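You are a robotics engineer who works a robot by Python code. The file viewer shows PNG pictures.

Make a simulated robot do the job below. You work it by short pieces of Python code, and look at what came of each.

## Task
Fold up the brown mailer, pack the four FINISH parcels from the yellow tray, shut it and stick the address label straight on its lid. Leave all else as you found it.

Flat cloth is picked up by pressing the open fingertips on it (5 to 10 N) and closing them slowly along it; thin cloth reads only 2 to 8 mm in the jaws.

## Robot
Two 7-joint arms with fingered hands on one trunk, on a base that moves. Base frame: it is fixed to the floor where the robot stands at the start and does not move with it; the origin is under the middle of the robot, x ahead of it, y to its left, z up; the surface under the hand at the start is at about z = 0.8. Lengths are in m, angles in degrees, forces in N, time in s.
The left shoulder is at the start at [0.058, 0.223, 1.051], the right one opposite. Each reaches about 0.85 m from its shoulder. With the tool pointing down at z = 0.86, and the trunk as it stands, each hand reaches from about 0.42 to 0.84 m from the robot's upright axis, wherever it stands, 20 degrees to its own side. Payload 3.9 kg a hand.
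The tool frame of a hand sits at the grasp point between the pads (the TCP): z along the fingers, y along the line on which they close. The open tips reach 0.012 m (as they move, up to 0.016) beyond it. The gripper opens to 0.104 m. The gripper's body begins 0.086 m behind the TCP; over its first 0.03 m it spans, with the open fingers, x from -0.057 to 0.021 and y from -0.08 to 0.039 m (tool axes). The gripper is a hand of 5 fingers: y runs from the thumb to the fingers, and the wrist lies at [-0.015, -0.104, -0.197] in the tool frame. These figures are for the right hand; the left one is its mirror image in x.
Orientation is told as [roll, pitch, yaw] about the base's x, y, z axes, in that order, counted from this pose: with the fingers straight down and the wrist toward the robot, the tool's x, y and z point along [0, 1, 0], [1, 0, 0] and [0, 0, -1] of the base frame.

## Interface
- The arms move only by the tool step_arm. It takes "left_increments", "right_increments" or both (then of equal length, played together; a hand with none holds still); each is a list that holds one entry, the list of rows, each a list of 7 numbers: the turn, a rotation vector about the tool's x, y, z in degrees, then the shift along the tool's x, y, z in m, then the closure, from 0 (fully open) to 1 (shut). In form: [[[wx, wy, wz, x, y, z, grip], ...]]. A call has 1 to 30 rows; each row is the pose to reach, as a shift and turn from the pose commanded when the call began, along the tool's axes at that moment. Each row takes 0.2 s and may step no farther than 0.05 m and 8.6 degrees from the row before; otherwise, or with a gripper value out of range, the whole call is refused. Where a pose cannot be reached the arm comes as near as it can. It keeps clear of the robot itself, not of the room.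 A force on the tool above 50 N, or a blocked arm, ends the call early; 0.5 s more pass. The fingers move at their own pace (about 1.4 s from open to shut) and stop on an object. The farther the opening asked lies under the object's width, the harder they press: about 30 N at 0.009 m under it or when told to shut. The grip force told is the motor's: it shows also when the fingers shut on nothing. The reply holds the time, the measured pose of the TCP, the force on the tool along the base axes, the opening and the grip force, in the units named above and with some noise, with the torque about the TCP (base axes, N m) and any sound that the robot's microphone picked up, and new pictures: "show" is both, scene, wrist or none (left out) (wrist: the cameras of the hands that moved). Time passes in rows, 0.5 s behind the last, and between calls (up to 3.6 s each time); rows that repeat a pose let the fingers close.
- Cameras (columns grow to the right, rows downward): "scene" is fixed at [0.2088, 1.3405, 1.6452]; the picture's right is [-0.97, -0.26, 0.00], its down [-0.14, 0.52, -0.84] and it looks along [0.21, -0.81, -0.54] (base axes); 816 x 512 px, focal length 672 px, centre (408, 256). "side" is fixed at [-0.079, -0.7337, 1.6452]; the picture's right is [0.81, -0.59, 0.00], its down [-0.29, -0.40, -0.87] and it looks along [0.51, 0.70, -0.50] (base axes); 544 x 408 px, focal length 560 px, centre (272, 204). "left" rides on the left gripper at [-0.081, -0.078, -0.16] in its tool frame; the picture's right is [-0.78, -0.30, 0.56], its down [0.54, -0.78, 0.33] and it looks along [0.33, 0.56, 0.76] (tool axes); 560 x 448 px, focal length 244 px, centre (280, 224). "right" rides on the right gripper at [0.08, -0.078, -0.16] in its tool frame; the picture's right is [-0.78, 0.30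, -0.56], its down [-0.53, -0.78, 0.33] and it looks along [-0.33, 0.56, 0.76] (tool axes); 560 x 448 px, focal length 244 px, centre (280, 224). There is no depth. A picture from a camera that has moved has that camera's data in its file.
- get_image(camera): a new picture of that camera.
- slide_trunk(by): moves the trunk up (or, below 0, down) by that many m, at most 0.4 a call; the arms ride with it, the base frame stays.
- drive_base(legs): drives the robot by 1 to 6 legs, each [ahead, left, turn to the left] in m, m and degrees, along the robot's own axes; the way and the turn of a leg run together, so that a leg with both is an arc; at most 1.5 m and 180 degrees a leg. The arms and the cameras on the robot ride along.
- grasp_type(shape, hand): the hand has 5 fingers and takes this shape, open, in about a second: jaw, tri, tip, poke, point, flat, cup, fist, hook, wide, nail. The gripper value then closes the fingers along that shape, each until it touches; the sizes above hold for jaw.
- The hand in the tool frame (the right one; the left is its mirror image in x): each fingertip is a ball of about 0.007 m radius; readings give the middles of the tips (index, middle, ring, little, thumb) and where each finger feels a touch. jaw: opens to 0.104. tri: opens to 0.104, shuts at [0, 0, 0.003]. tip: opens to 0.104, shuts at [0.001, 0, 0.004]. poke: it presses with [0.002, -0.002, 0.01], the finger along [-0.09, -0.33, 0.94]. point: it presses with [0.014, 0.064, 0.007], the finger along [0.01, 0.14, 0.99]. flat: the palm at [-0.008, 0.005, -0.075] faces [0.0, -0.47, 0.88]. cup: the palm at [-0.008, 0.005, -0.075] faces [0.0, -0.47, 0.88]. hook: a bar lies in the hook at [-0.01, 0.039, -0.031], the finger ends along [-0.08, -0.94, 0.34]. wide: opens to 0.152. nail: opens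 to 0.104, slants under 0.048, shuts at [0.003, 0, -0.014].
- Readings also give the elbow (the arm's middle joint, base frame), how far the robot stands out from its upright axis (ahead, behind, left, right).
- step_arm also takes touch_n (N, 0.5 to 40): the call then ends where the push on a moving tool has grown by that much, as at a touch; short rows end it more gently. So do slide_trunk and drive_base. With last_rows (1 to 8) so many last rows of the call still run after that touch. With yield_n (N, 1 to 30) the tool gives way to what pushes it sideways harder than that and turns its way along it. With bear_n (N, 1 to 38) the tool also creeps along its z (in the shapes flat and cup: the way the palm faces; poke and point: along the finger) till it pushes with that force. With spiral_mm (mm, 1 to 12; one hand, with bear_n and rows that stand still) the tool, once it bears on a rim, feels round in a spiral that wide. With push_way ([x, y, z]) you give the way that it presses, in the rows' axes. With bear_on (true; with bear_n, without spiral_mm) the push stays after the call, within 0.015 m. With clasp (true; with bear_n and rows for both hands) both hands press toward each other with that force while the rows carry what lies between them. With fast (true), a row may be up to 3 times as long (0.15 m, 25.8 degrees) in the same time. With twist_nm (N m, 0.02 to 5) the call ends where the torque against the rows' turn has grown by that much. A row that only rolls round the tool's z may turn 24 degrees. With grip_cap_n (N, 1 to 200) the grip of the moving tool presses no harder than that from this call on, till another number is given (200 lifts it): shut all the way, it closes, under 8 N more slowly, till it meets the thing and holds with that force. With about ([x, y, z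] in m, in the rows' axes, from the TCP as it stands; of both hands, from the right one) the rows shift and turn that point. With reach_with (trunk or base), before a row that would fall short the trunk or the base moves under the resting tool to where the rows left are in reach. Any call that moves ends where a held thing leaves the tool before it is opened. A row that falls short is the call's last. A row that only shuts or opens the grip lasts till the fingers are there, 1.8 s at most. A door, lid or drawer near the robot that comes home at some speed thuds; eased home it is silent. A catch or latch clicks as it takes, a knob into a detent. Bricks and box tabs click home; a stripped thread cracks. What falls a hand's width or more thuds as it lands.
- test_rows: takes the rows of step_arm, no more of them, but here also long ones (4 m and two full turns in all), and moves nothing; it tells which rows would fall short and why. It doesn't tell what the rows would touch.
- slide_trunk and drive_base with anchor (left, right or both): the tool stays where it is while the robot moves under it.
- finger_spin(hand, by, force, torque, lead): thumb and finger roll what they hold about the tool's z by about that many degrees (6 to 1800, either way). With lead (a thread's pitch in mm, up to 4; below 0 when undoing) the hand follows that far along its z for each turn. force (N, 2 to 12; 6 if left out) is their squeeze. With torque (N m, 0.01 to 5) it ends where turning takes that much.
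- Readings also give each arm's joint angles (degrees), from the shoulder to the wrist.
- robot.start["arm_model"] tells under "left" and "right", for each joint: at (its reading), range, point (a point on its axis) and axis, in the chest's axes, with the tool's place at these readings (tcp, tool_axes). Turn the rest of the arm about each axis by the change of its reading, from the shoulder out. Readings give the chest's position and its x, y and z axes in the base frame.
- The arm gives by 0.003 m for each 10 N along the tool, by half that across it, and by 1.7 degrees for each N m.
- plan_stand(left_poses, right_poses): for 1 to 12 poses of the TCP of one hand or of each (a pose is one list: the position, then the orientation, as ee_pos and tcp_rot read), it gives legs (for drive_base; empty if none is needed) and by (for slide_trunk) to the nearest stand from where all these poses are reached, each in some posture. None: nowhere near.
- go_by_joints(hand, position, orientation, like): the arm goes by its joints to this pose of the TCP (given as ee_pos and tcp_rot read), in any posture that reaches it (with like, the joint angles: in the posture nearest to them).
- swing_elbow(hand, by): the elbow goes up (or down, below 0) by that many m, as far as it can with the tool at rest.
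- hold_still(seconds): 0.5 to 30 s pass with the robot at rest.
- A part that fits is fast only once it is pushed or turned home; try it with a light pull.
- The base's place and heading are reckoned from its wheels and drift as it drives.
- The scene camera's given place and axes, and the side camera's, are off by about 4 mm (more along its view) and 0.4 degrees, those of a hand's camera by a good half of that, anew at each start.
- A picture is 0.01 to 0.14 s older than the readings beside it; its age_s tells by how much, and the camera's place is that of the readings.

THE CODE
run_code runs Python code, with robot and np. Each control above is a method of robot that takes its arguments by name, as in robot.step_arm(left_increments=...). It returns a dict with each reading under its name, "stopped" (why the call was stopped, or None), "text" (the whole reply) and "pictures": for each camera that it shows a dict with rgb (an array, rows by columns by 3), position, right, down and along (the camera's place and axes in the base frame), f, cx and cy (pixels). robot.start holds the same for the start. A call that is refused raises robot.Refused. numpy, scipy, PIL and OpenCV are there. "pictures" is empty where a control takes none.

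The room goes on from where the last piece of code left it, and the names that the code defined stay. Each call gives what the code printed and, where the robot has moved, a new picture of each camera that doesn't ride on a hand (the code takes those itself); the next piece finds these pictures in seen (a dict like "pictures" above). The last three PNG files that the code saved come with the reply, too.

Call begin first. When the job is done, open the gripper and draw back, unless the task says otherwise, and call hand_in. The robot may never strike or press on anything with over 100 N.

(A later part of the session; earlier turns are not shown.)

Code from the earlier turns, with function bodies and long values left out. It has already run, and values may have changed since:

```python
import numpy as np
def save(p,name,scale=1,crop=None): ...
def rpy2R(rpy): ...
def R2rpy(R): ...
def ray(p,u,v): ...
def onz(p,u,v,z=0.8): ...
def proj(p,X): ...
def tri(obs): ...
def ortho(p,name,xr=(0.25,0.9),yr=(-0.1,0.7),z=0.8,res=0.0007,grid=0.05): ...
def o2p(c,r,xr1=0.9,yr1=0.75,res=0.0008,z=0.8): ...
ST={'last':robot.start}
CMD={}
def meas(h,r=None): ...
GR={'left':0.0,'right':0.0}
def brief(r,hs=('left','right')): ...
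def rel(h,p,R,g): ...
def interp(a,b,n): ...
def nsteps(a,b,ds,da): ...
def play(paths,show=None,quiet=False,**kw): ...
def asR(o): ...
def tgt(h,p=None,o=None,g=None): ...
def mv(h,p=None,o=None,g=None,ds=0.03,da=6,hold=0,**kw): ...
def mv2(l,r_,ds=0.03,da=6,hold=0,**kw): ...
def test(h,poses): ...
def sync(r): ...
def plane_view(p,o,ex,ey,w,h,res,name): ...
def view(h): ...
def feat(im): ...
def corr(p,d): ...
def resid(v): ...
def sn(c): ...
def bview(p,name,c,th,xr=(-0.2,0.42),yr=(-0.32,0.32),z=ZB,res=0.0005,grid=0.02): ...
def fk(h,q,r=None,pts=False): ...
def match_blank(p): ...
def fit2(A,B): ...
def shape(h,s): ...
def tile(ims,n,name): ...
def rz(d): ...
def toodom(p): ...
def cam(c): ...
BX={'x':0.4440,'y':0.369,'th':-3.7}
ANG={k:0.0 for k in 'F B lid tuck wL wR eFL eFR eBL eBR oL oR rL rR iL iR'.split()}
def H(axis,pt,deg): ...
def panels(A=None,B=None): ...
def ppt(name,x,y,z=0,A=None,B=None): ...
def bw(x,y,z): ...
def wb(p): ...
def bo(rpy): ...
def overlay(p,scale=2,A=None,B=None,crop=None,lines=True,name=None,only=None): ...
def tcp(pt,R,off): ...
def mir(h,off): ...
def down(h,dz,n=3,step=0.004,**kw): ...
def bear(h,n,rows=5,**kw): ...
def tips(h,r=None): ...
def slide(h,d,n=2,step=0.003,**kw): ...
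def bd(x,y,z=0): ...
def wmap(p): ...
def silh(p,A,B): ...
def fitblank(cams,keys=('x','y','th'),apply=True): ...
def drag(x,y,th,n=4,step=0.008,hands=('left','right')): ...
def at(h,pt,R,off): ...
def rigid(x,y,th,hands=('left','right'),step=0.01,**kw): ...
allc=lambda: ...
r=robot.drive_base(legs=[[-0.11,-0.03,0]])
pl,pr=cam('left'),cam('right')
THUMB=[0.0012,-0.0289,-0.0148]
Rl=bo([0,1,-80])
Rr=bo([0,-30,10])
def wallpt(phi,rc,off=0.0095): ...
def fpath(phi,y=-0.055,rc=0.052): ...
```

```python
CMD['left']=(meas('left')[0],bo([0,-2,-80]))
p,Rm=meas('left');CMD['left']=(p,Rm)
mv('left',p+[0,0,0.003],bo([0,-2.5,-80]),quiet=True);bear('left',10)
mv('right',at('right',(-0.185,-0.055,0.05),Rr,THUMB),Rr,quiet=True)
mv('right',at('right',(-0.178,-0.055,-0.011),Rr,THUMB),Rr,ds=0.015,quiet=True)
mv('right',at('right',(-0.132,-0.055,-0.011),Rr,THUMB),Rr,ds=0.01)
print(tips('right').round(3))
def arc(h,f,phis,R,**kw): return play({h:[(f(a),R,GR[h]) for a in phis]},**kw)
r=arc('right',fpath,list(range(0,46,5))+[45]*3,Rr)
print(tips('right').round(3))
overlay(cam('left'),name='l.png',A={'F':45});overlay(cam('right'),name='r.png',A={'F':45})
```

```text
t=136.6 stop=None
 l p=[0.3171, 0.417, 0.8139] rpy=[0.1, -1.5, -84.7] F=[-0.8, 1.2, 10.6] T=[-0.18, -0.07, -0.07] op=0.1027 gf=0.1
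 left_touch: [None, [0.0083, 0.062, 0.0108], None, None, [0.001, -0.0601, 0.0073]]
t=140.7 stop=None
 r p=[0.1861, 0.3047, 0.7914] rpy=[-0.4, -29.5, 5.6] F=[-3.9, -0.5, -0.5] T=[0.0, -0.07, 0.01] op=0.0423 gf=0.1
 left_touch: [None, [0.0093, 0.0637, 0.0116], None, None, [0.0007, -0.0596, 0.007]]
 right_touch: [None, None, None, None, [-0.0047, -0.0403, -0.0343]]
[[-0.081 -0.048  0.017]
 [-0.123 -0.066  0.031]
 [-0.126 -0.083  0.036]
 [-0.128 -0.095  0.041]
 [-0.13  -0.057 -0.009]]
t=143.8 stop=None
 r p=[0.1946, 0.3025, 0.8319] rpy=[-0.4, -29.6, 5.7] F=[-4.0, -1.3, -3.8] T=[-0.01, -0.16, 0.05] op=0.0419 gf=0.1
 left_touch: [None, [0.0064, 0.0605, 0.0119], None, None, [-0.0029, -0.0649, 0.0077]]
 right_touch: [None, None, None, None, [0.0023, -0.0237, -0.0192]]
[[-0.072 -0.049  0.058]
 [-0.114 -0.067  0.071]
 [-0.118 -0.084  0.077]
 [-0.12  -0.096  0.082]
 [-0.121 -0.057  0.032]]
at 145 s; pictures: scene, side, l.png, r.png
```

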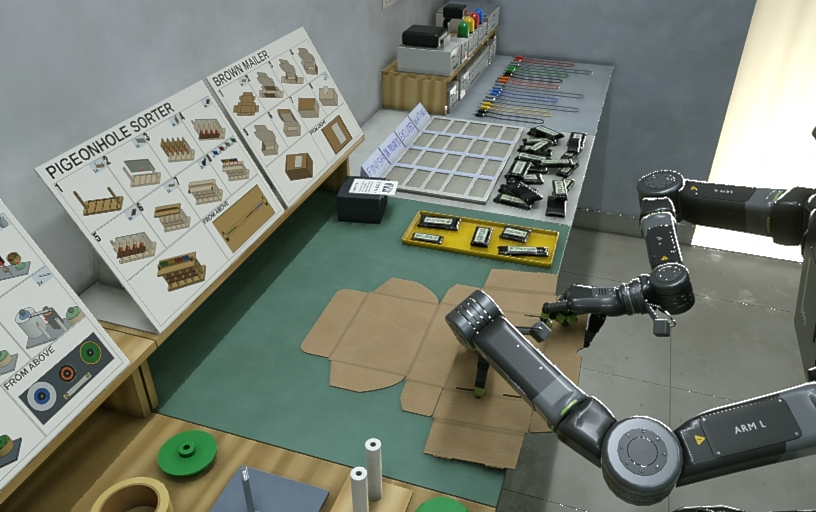

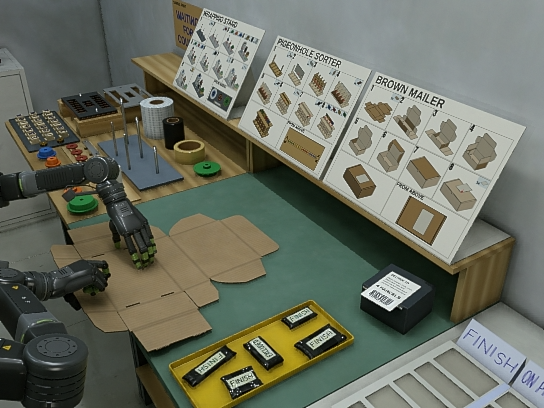

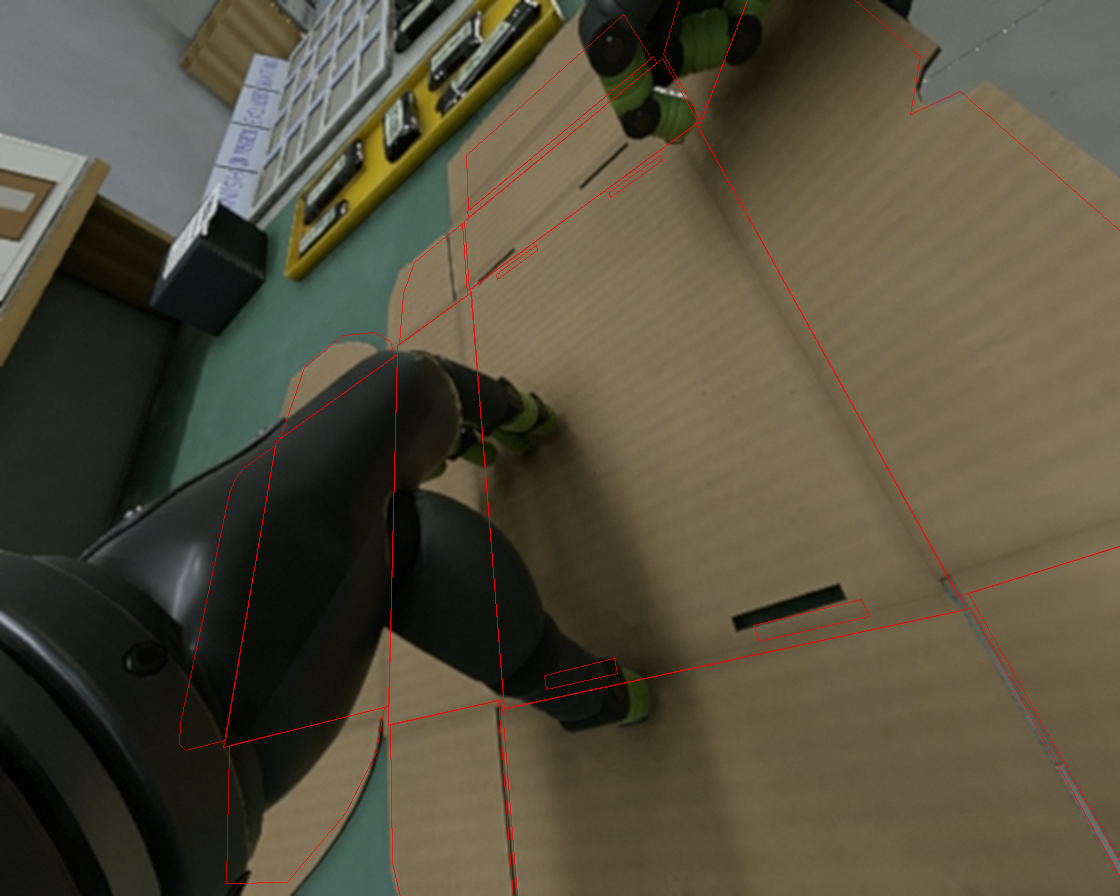

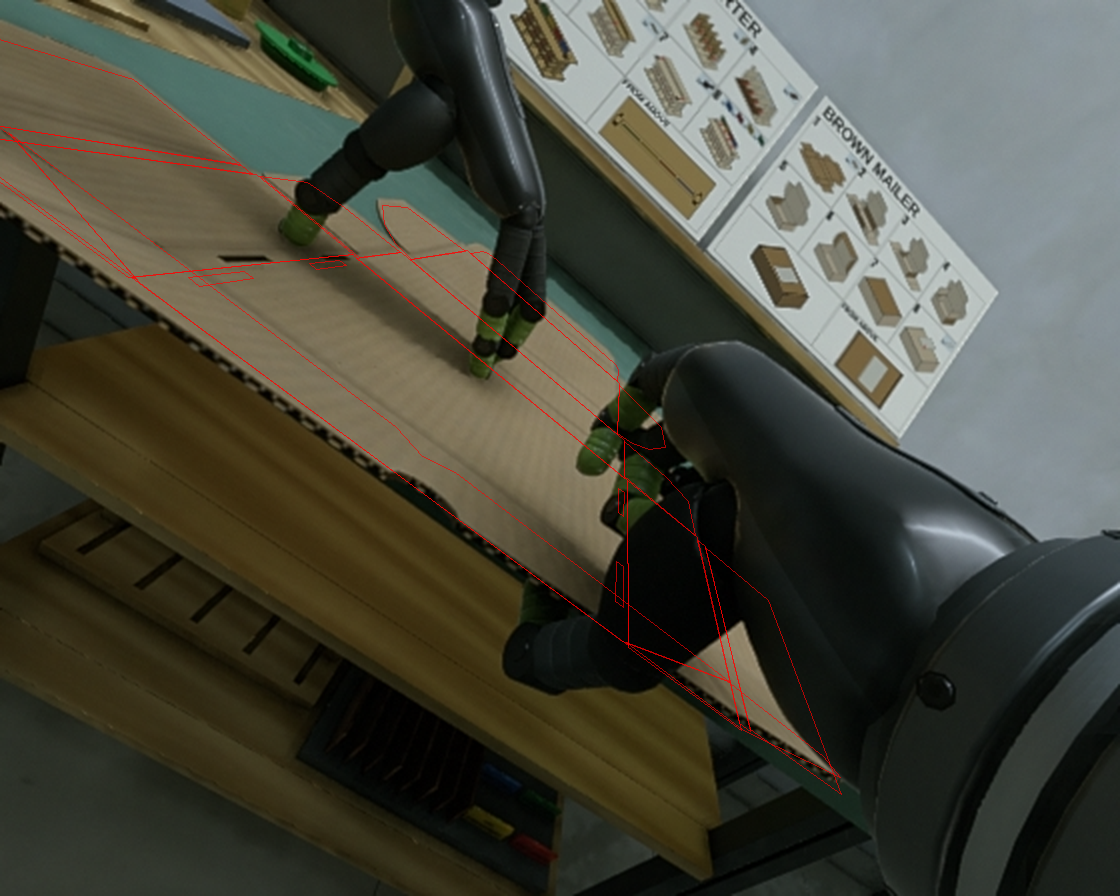

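```python
r=arc('right',fpath,list(range(40,-11,-10)),Rr,quiet=True)
mv('right',at('right',(-0.175,-0.055,-0.016),Rr,THUMB),Rr,ds=0.015)
CMD['left']=meas('left');mv('left',CMD['left'][0]+[0,0,0.03],quiet=True)
cs=allc();fitblank(cs[:3])
overlay(cs[2],name='l.png');overlay(cs[3],name='r.png')
```

```text
t=150.5 stop=None
 r p=[0.1443, 0.3094, 0.7855] rpy=[-0.3, -29.7, 5.6] F=[0.4, -0.5, 2.4] T=[0.0, 0.01, -0.02] op=0.0409 gf=0.0
 left_touch: [None, [0.0087, 0.0626, 0.0124], None, None, [-0.0029, -0.0612, 0.0091]]
 right_touch: [[0.0051, 0.0246, -0.0058], None, None, None, None]
fit {'x': 0.2905, 'y': 0.3478, 'th': -3.1}
at 151 s; pictures: scene, side, l.png, r.png
```

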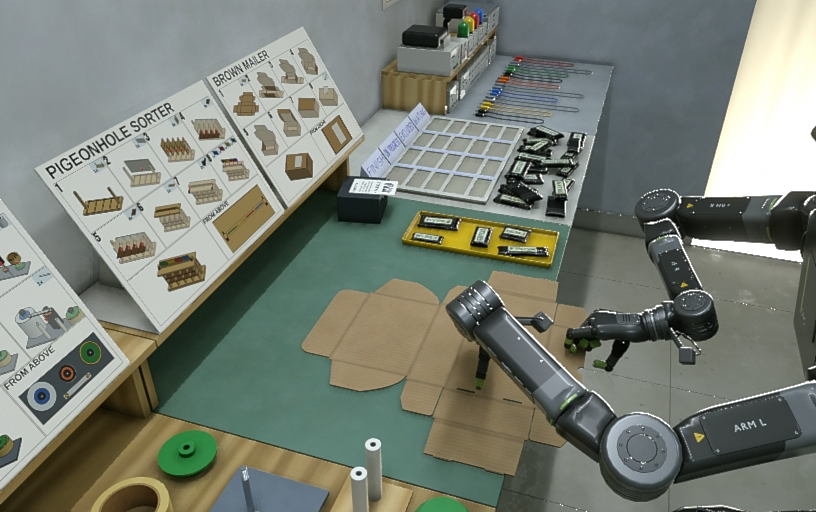

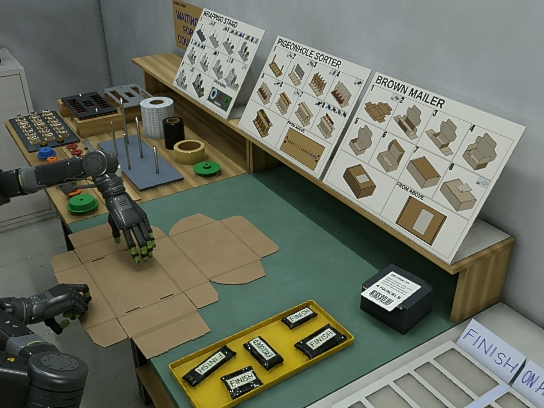

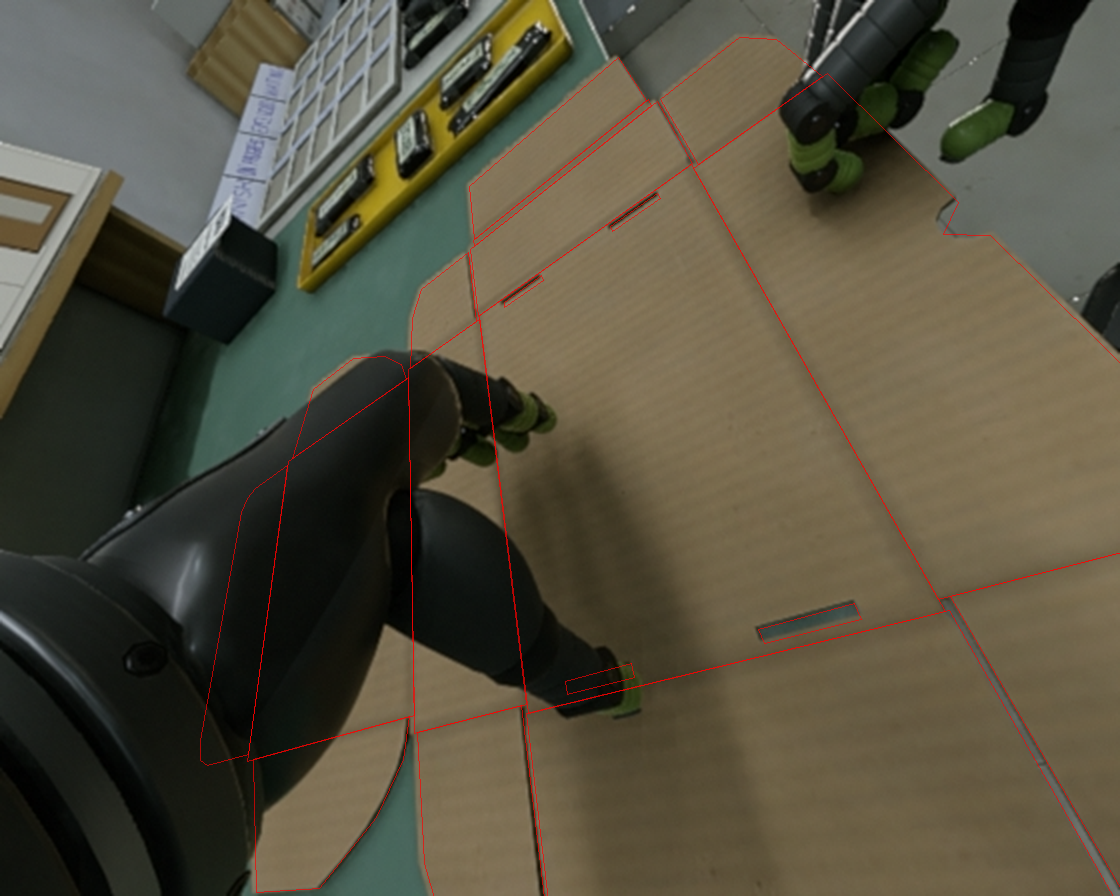

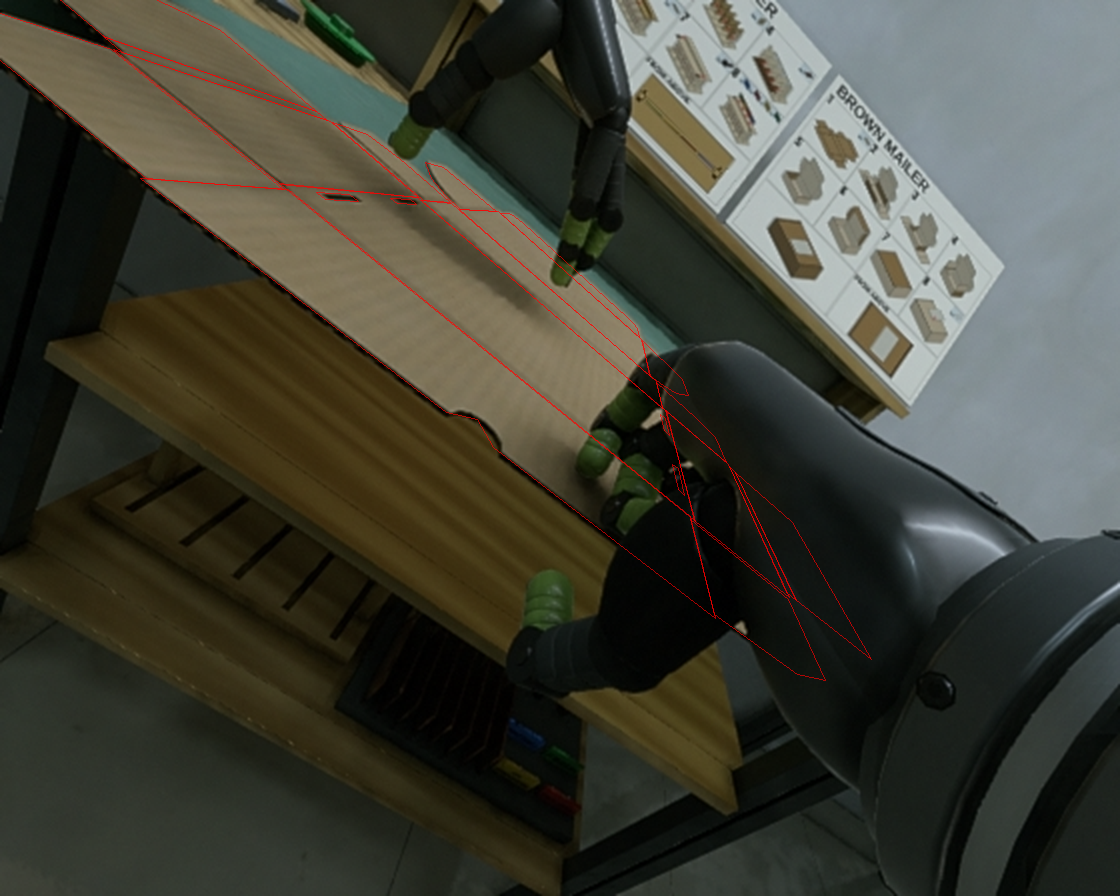

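```python
mv('right',at('right',(-0.18,-0.075,-0.009),Rr,THUMB),Rr,ds=0.015,quiet=True)
mv('left',bw(-0.032,0.05,0.03),bo([0,-2.5,-87]),quiet=True)
down('left',0.03,quiet=True);bear('left',15,rows=6)
print(tips('left').round(3))
def fpath(phi,y=-0.075,rc=0.058):
    dx,z=wallpt(phi,rc);return at('right',(-0.08+dx,y,z),Rr,THUMB)
mv('right',fpath(0),Rr,ds=0.01)
r=arc('right',fpath,list(range(0,61,5))+[60]*3,Rr)
print(tips('right').round(3))
overlay(cam('left'),name='l.png',A={'F':60});overlay(cam('right'),name='r.png',A={'F':60})
```

```text
t=156.5 stop=None
 l p=[0.2609, 0.4005, 0.8118] rpy=[0.1, -2.3, -90.0] F=[-1.8, 1.6, 13.6] T=[0.4, -0.04, -0.05] op=0.0963 gf=0.0
 left_touch: [None, [0.0086, 0.0619, 0.0104], None, None, [0.0, -0.0611, 0.006]]
[[-0.036 -0.007  0.011]
 [-0.018 -0.008  0.009]
 [-0.001 -0.007  0.014]
 [ 0.014 -0.002  0.033]
 [-0.036  0.111  0.008]]
t=158.1 stop=None
 r p=[0.1835, 0.2802, 0.7941] rpy=[-0.4, -29.6, 5.6] F=[0.9, 0.3, 0.3] T=[0.0, 0.02, -0.04] op=0.0417 gf=0.1
 left_touch: [None, [0.0098, 0.0631, 0.0109], None, None, [0.0, -0.0596, 0.0054]]
t=161.7 stop=None
 r p=[0.2049, 0.2796, 0.8471] rpy=[-0.2, -29.9, 5.6] F=[-2.4, 0.2, -4.7] T=[0.0, -0.12, 0.0] op=0.0420 gf=0.1
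 left_touch: [None, [0.0087, 0.0633, 0.0121], None, None, [0.0003, -0.0587, 0.0067]]
 right_touch: [None, None, None, None, [0.002, -0.022, -0.0156]]
[[-0.065 -0.07   0.073]
 [-0.107 -0.086  0.086]
 [-0.111 -0.102  0.091]
 [-0.113 -0.114  0.097]
 [-0.114 -0.075  0.046]]
at 163 s; pictures: scene, side, l.png, r.png
```

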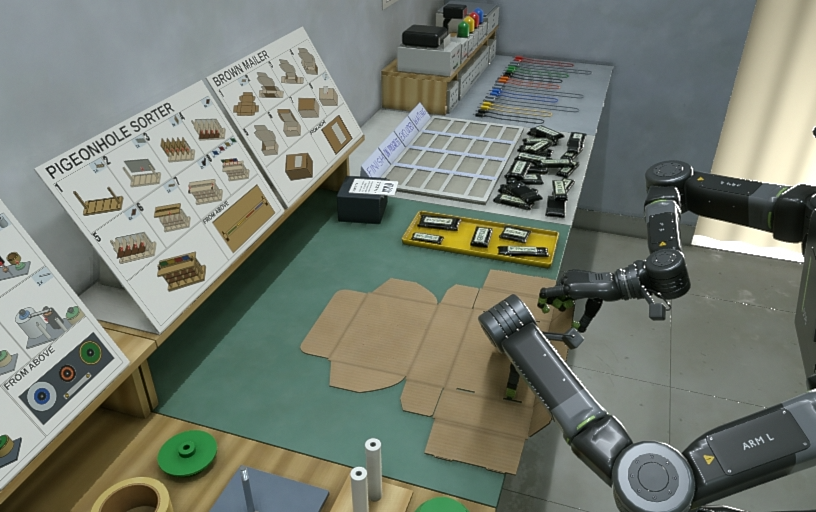

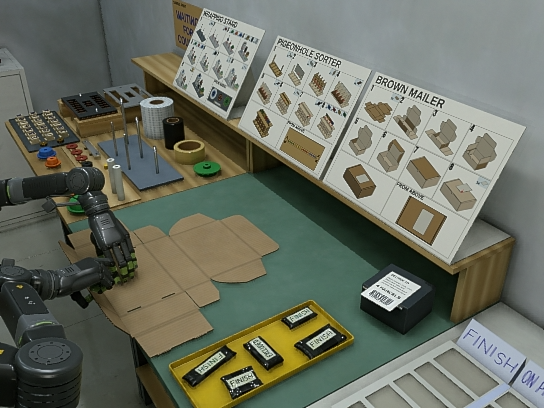

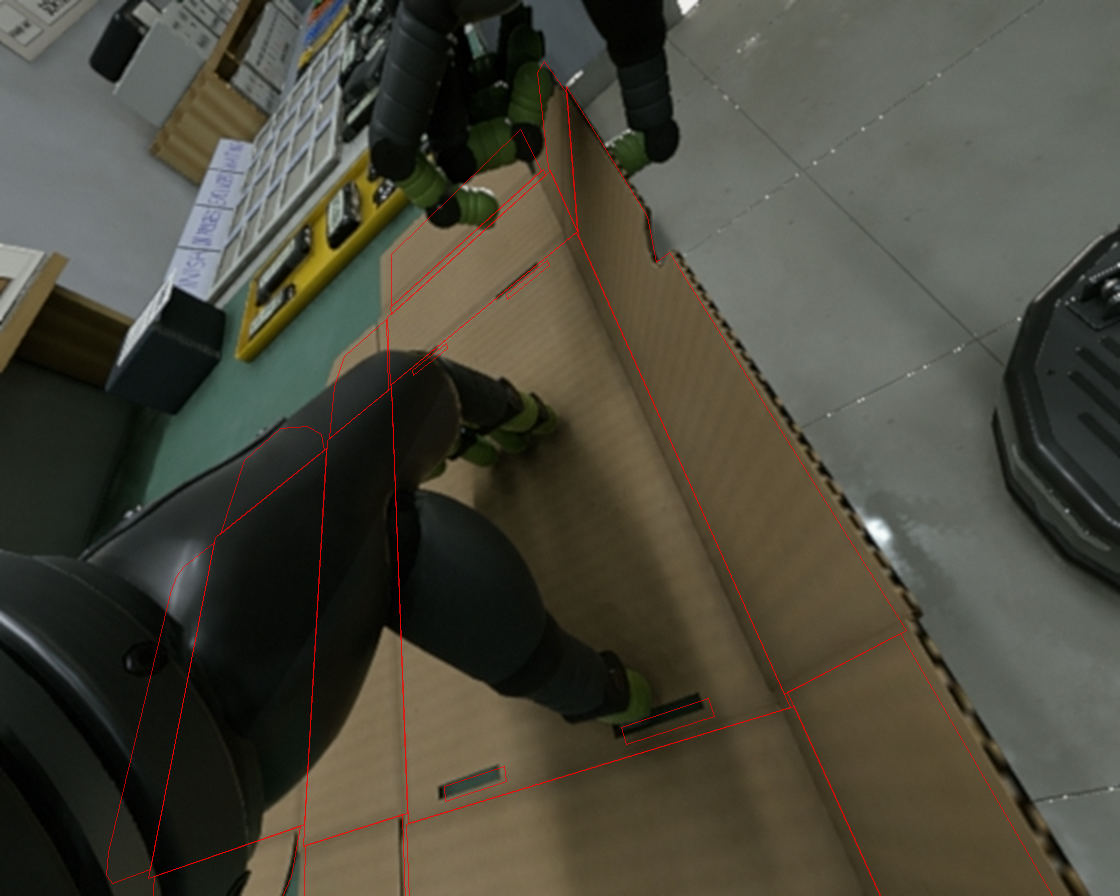

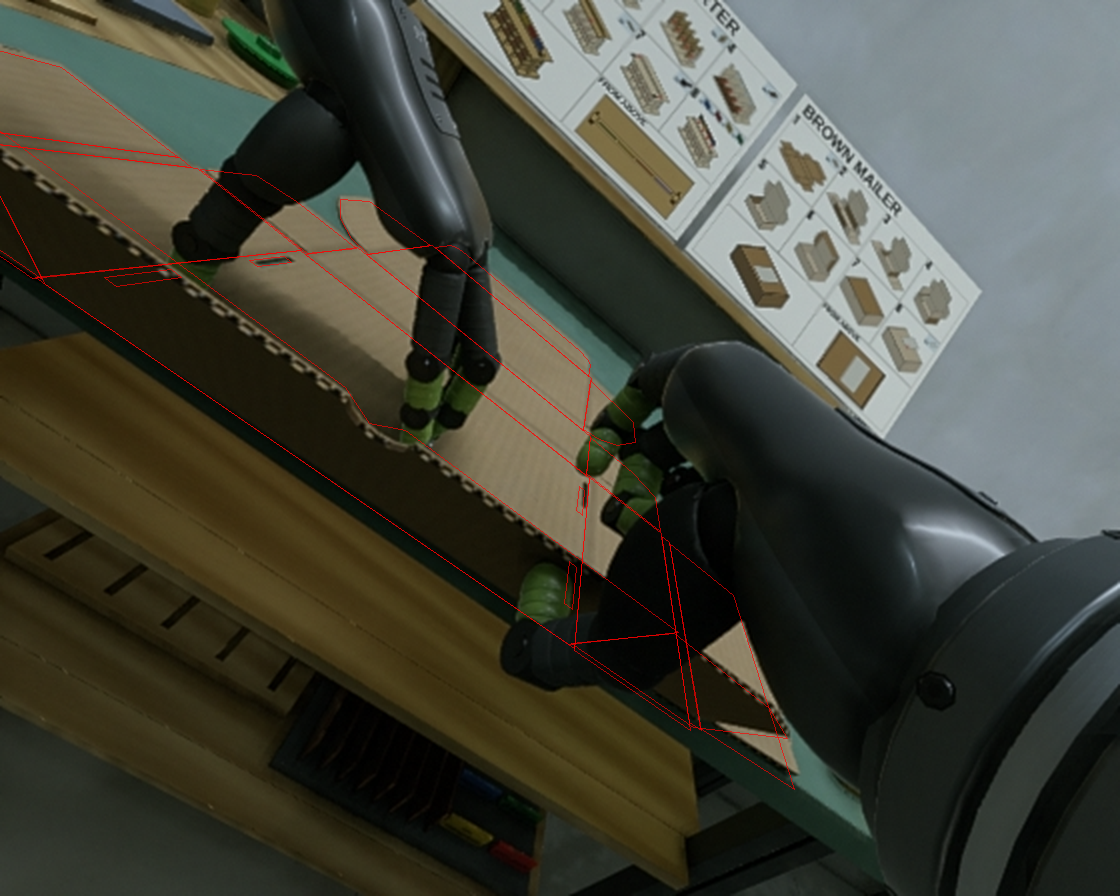

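```python
r=arc('right',fpath,list(range(65,106,5))+[105]*3,Rr)
cs=allc();ANG['F']=100;fitblank(cs,('x','y','th','F'),apply=False)
a=overlay(cs[2],1.3)
r=arc('right',fpath,list(range(100,29,-10))+[30]*3,Rr)
cs=allc()
tile([a,overlay(cs[2],1.3,A={'F':65})],2,'l.png');overlay(cs[3],name='r.png',A={'F':65})
```

```text
t=167.5 stop=None
 r p=[0.2463, 0.2758, 0.8607] rpy=[-0.4, -29.6, 5.6] F=[-2.9, -0.9, -0.9] T=[-0.02, -0.05, 0.05] op=0.0419 gf=0.1
 left_touch: [None, [0.0091, 0.0622, 0.0106], None, None, [0.0004, -0.059, 0.0062]]
 right_touch: [None, None, None, None, [0.0014, -0.0235, -0.0075]]
fit {'x': 0.3142, 'y': 0.3508, 'th': 6.15, 'F': 71.75}
t=172.2 stop=None
 r p=[0.1861, 0.279, 0.8265] rpy=[-0.2, -29.7, 5.6] F=[-2.3, -0.3, 3.1] T=[0.04, -0.07, 0.0] op=0.0415 gf=0.0
 left_touch: [None, [0.0082, 0.0624, 0.0119], None, None, [0.0007, -0.0591, 0.0055]]
 right_touch: [None, [-0.0107, 0.0193, -0.024], None, None, None]
at 173 s; pictures: scene, side, l.png, r.png
```

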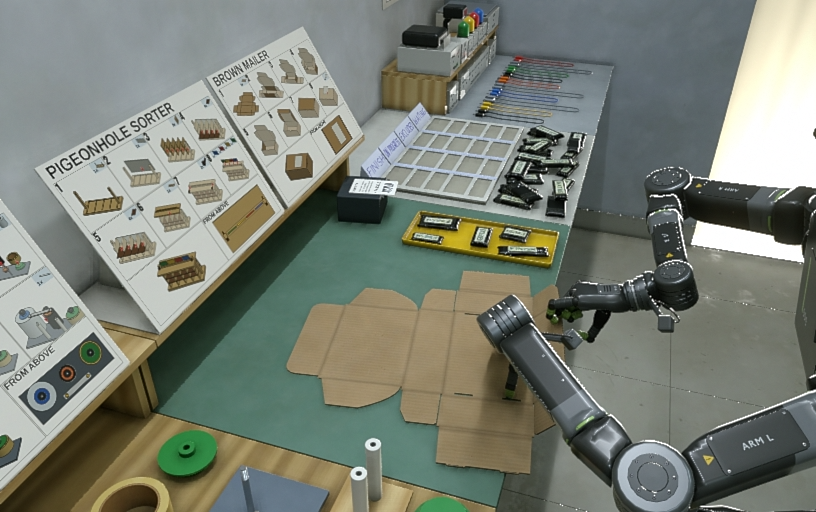

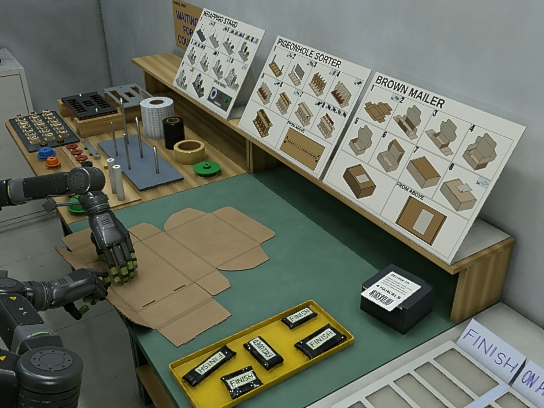

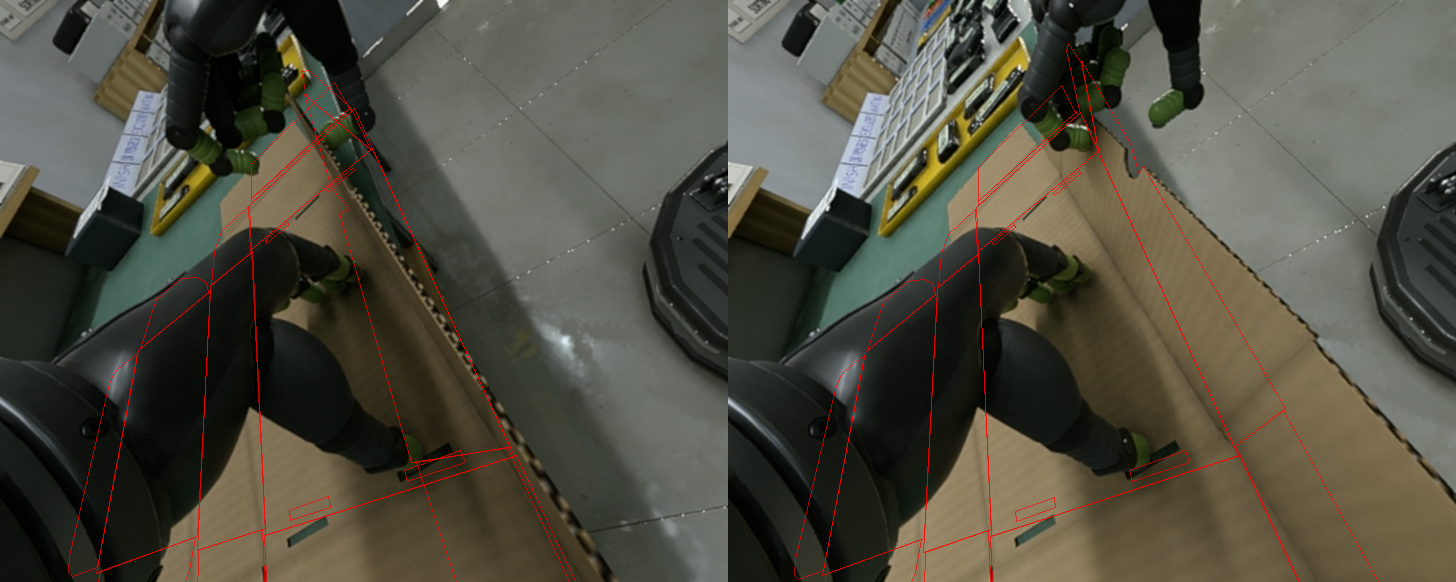

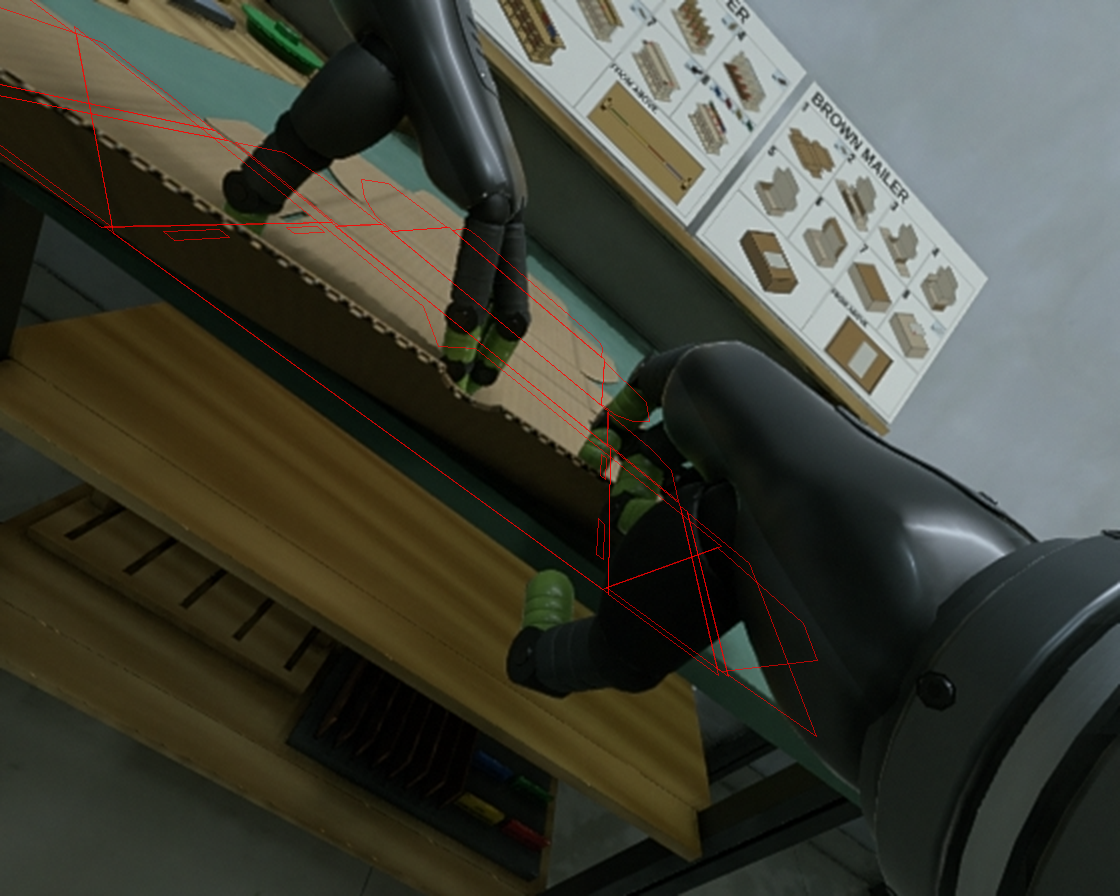

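```python
mv('right',CMD['right'][0]+[-0.01,0,0.07],ds=0.015,quiet=True)
BX.update(x=0.3142,y=0.3508,th=6.15);ANG['F']=45
cs=allc();fitblank(cs[:3],('x','y','th','F'))
overlay(cs[2],name='l.png');overlay(cs[3],name='r.png');overlay(cs[1],4,crop=(30,170,330,380),name='s.png')
brief(ST['last'])
```

```text
fit {'x': 0.3117, 'y': 0.3508, 'th': 6.4, 'F': 44.5}
t=176.0 stop=None
 l p=[0.2624, 0.399, 0.812] rpy=[0.2, -2.7, -90.2] F=[3.4, -0.1, 14.5] T=[0.13, -0.09, -0.09] op=0.0936 gf=0.0
 r p=[0.1765, 0.2827, 0.8944] rpy=[-0.2, -29.6, 5.7] F=[0.3, -0.3, 0.2] T=[0.02, 0.04, -0.01] op=0.0416 gf=0.1
 left_touch: [None, [0.0083, 0.0623, 0.0115], None, None, [0.0007, -0.0602, 0.0059]]
at 176 s; pictures: scene, side, l.png, r.png, s.png
```

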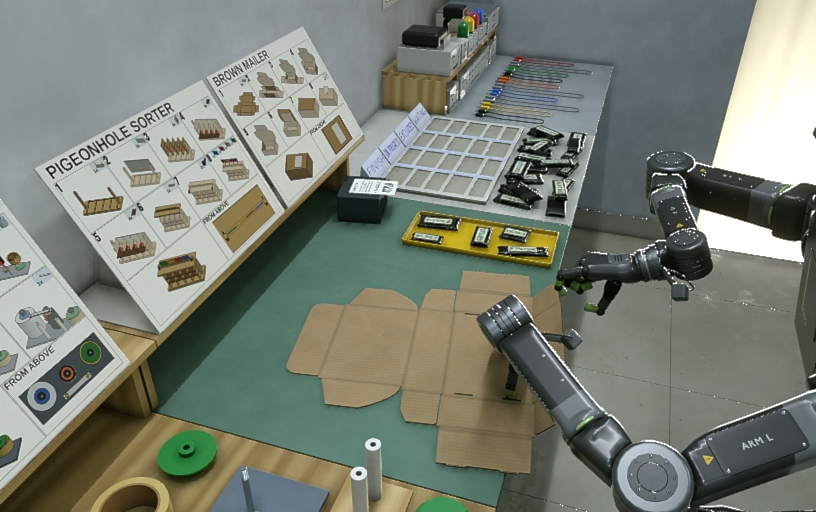

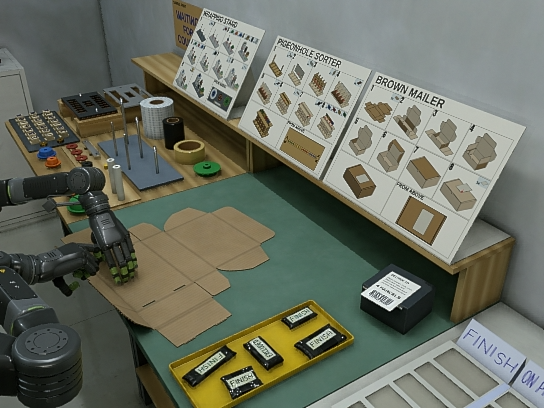

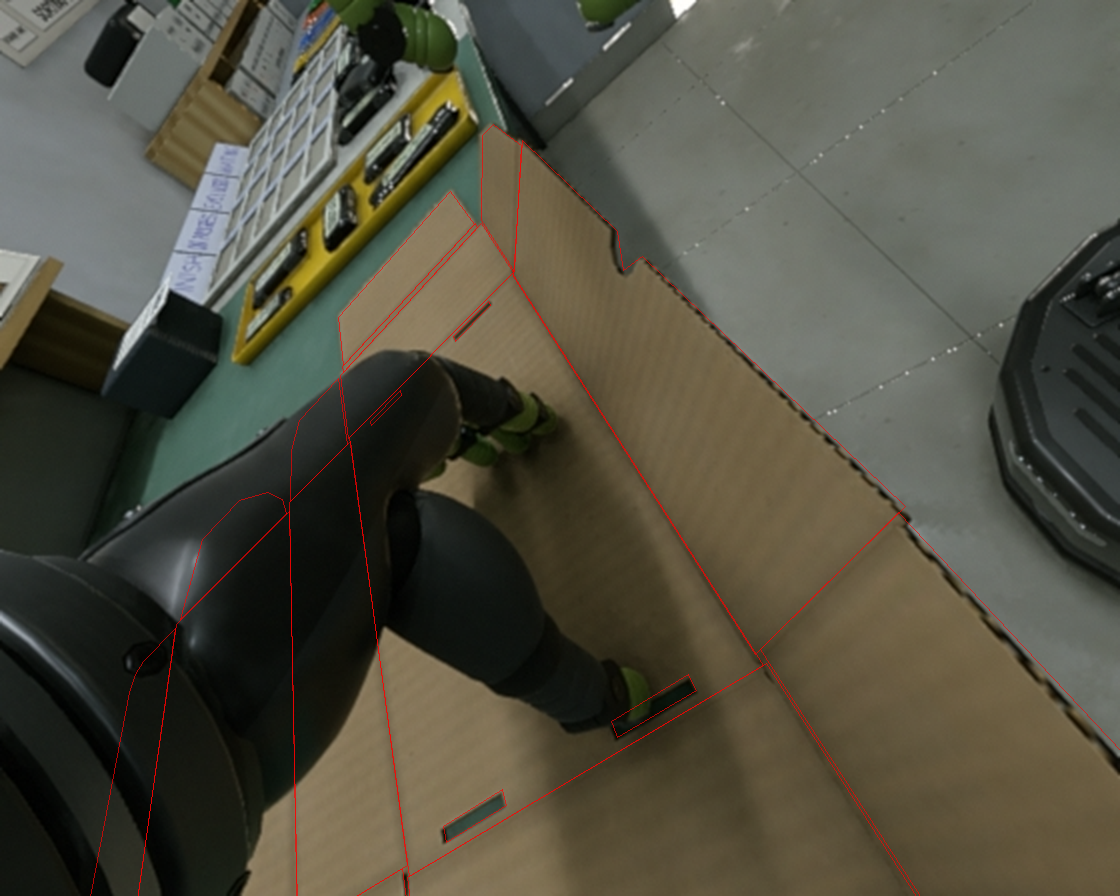

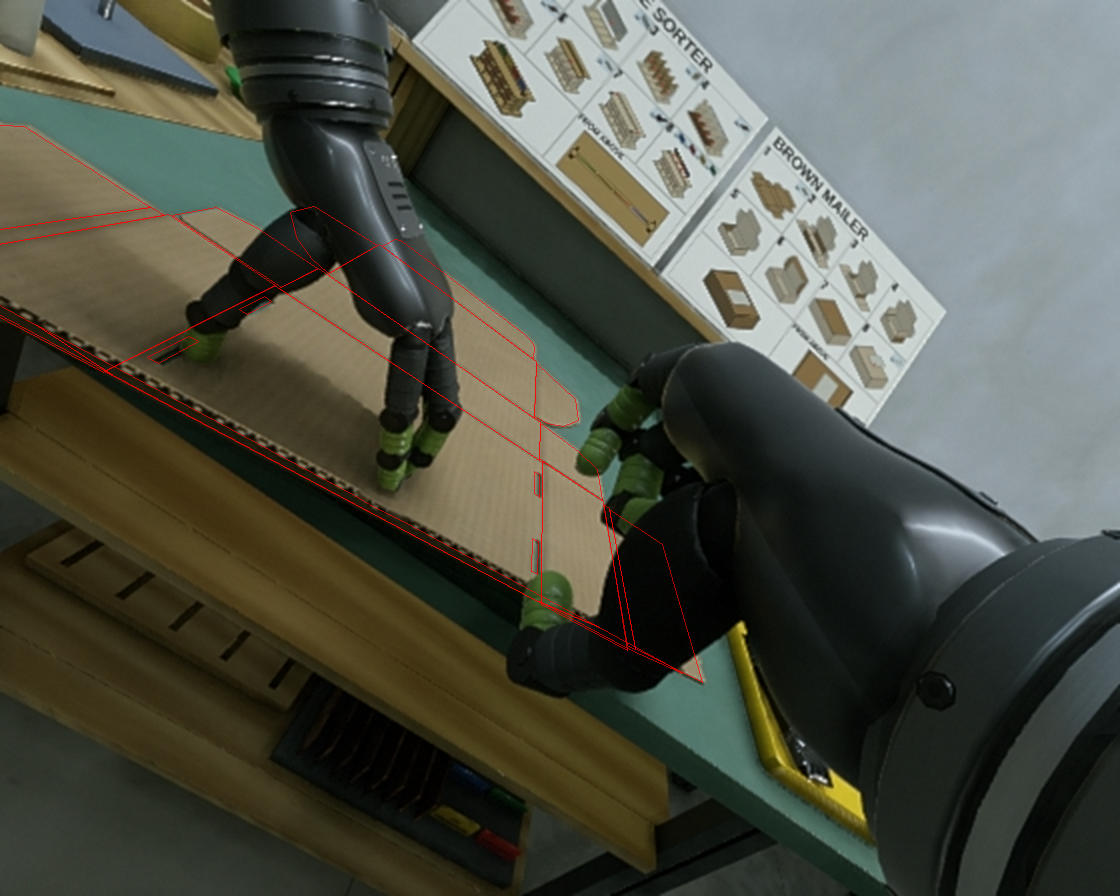

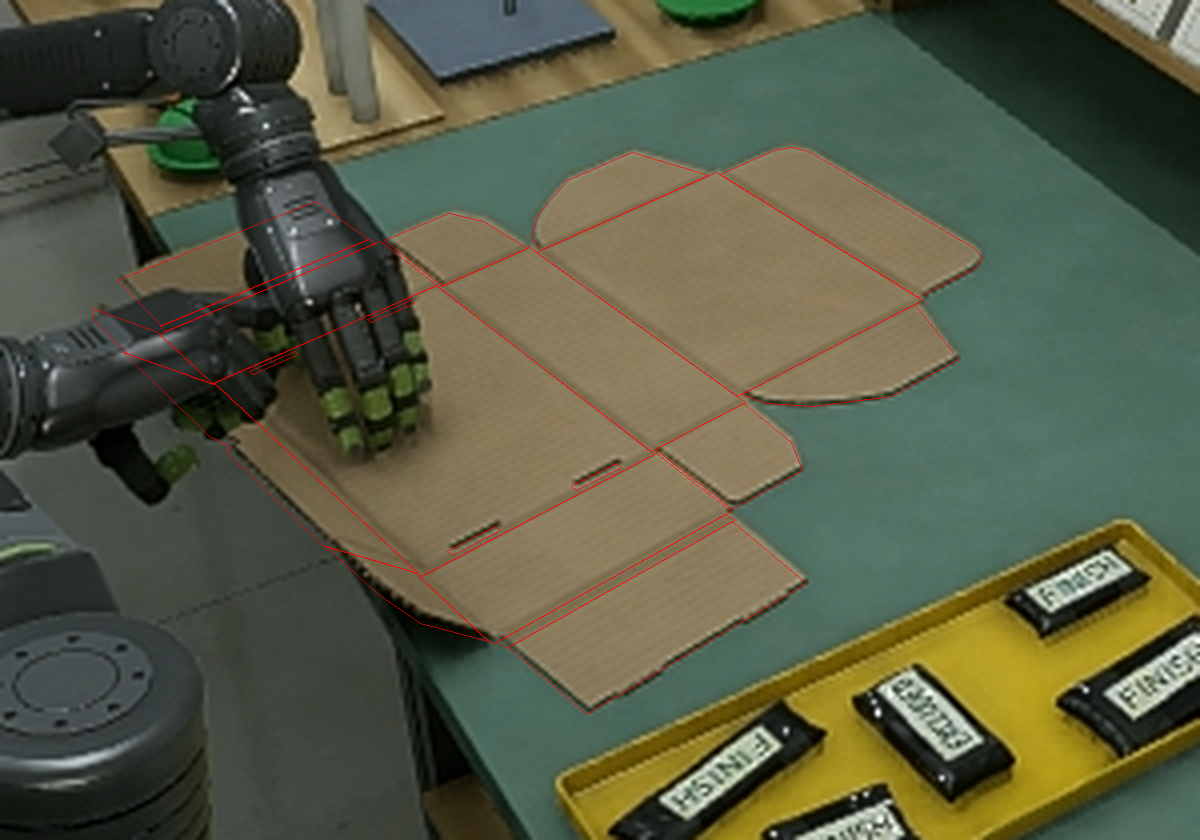

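```python
CMD['left']=meas('left');mv('left',CMD['left'][0]+[0,0,0.02],quiet=True)
shape('right','flat');print(ST['last']['right_fingertips'])
MID=[-0.0112,0.1057,-0.0189]
Rr=bo([0,-18,5])
def fpath(phi,y=0.025,rc=0.056):
    dx,z=wallpt(phi,rc,0.009);return at('right',(-0.08+dx,y,z),Rr,MID)
print(test('right',[(fpath(35)+bd(-0.04,0,0.05),Rr),(fpath(35)+bd(-0.03,0,0),Rr)]+[(fpath(f),Rr) for f in (35,90,125)]))
print(test('left',[(bw(0.012,0.025,0.015),bo([0,-1.5,-88]))]))
```

```text
[[0.0109, 0.094, -0.0223], [-0.0113, 0.0996, -0.012], [-0.0315, 0.0892, -0.0159], [-0.0569, 0.0653, -0.0273], [0.0474, 0.0533, -0.0455]]
right hand would fall short: row 1 (row 1: joint 4 at its end (1 is at the shoulder); short by 0.01 m and 1.0 degrees; another posture of the arm reaches the last pose; with reach_with the robot looks for a place from which the rows are in reach)
right fingertips at the last pose, as now bent (base frame): [[0.241, 0.388, 0.852], [0.253, 0.368, 0.844], [0.247, 0.345, 0.846], [0.23, 0.317, 0.853], [0.19, 0.412, 0.862]]
every row is in reach
left fingertips at the last pose, as now bent (base frame): [[0.321, 0.319, 0.804], [0.338, 0.321, 0.803], [0.355, 0.322, 0.807], [0.369, 0.329, 0.824], [0.31, 0.437, 0.803]]
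at 180 s; pictures: scene, side
```

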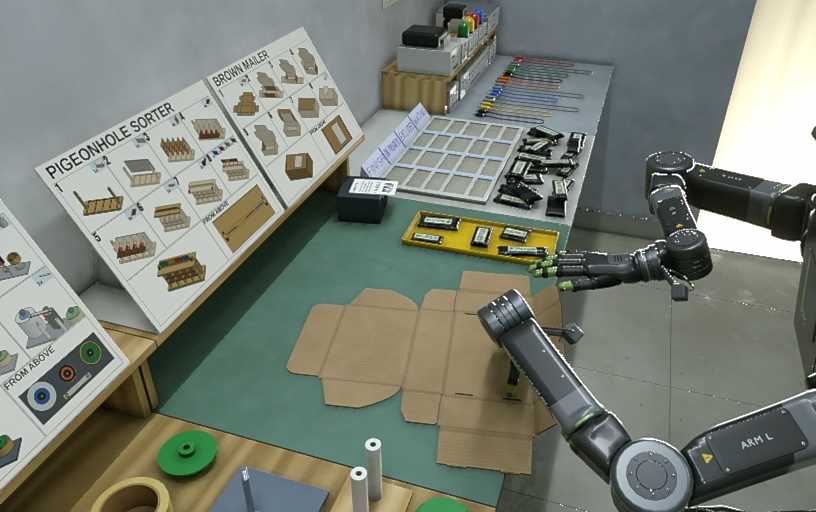

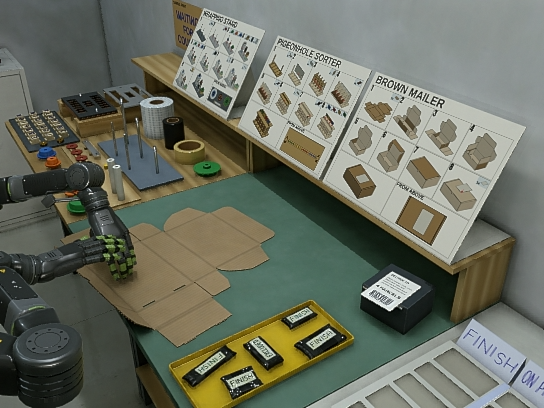

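```python
brief(ST['last'])
Rr=bo([0,-15,22])
mv('right',at('right',(-0.15,-0.04,0.11),Rr,MID),Rr)
print(ST['last']['right_fingertips'],ST['last']['right_joint angles'])
print(test('right',[(fpath(35)+bd(-0.025,0,0.05),Rr),(fpath(35)+bd(-0.02,0,0),Rr)]+[(fpath(f),Rr) for f in (35,90,125)]))
mv('left',bw(0.012,0.025,0.03),bo([0,-1.5,-88]),quiet=True)
down('left',0.03,quiet=True);bear('left',16,rows=6);print(tips('left').round(3))
```

```text
t=180.1 stop=None
 l p=[0.2603, 0.4004, 0.8221] rpy=[-0.4, -2.5, -90.3] F=[-0.1, -0.1, 0.4] T=[0.0, 0.0, -0.02] op=0.0977 gf=0.1
 r p=[0.179, 0.2817, 0.8943] rpy=[-0.2, -29.6, 5.7] F=[0.4, -0.4, 0.9] T=[-0.01, 0.02, -0.02] op=0.0962 gf=0.0
t=183.8 stop=None
 r p=[0.1247, 0.2678, 0.8781] rpy=[-0.9, -21.2, 18.6] F=[-0.8, 0.6, -0.2] T=[-0.03, -0.03, 0.02] op=0.0000 gf=0.1
[[0.012, 0.0965, -0.0249], [-0.0105, 0.1064, -0.0206], [-0.0328, 0.0978, -0.024], [-0.0555, 0.0756, -0.0357], [0.0415, 0.0575, -0.0466]] [93.7, 45.8, -92.1, 144.1, 25.3, -78.0, 81.8]
right hand would fall short: row 1, 2 (row 1: joint 4 at its end (1 is at the shoulder); short by 0.091 m and 11.0 degrees; another posture of the arm reaches the last pose; with reach_with the robot looks for a place from which the rows are in reach)
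right fingertips at the last pose, as now bent (base frame): [[0.232, 0.385, 0.855], [0.251, 0.371, 0.852], [0.255, 0.346, 0.854], [0.244, 0.315, 0.86], [0.179, 0.39, 0.866]]
t=188.1 stop=None
 l p=[0.3191, 0.3766, 0.8128] rpy=[-0.1, -2.2, -81.5] F=[-2.0, 3.0, 15.6] T=[-0.28, -0.13, 0.09] op=0.1031 gf=0.0
 left_touch: [None, [0.0105, 0.0612, 0.0114], None, None, [0.0007, -0.0612, 0.0073]]
[[ 0.006 -0.034  0.012]
 [ 0.024 -0.034  0.011]
 [ 0.04  -0.034  0.015]
 [ 0.056 -0.029  0.033]
 [ 0.008  0.085  0.009]]
at 188 s; pictures: scene, side
```

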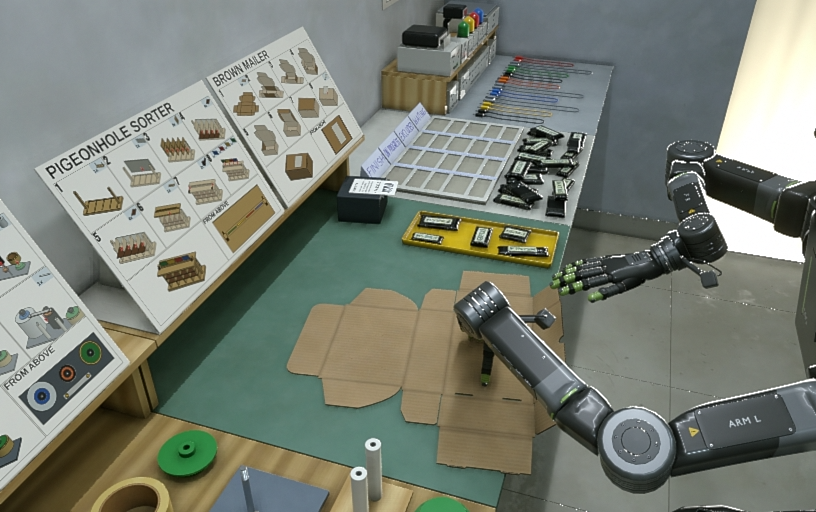

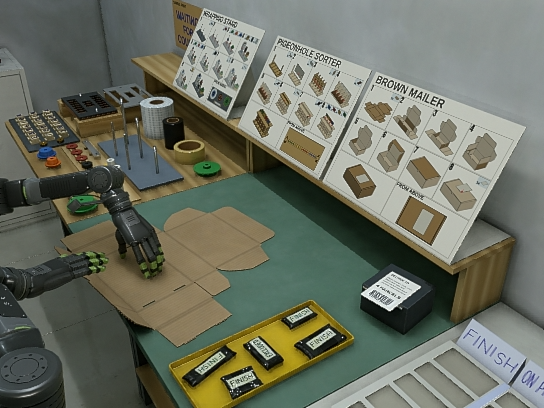

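```python
CMD['left']=meas('left');mv('left',CMD['left'][0]+[0,0,0.025],quiet=True)
r=robot.slide_trunk(by=0.16,anchor='both');sync(r);brief(r)
print(r['chest position'],r['chest axes'],r['left_joint angles'],r['right_joint angles'],r['left_elbow'],r['right_elbow'])
Rr=bo([0,-15,10])
print(test('right',[(fpath(35)+bd(-0.025,0,0.05),Rr),(fpath(35)+bd(-0.02,0,0),Rr)]+[(fpath(f),Rr) for f in (35,90,125)]))
```

```text
t=191.9 stop=None
 l p=[0.3179, 0.3761, 0.826] rpy=[-0.7, -1.1, -81.5] F=[0.3, -0.3, 0.2] T=[0.02, 0.05, -0.01] op=0.0977 gf=0.0
 r p=[0.1247, 0.2673, 0.8765] rpy=[-0.8, -21.2, 18.6] F=[-0.6, 0.1, -0.8] T=[0.03, -0.01, -0.03] op=0.0000 gf=0.1
[-0.3199, 0.3693, 1.2218] [[0.9964, -0.083, -0.0141], [0.083, 0.9965, 0.0006], [0.014, -0.0017, 0.9999]] [65.3, 6.2, -59.8, 26.9, 92.0, -63.1, -71.7] [67.6, 42.3, -106.4, 123.0, -4.8, -61.3, 90.3] [0.0363, 0.5841, 1.0913] [-0.0878, -0.08, 1.1177]
every row is in reach
right fingertips at the last pose, as now bent (base frame): [[0.238, 0.389, 0.857], [0.254, 0.371, 0.854], [0.252, 0.346, 0.856], [0.234, 0.319, 0.862], [0.187, 0.405, 0.868]]
at 192 s; pictures: scene, side
```

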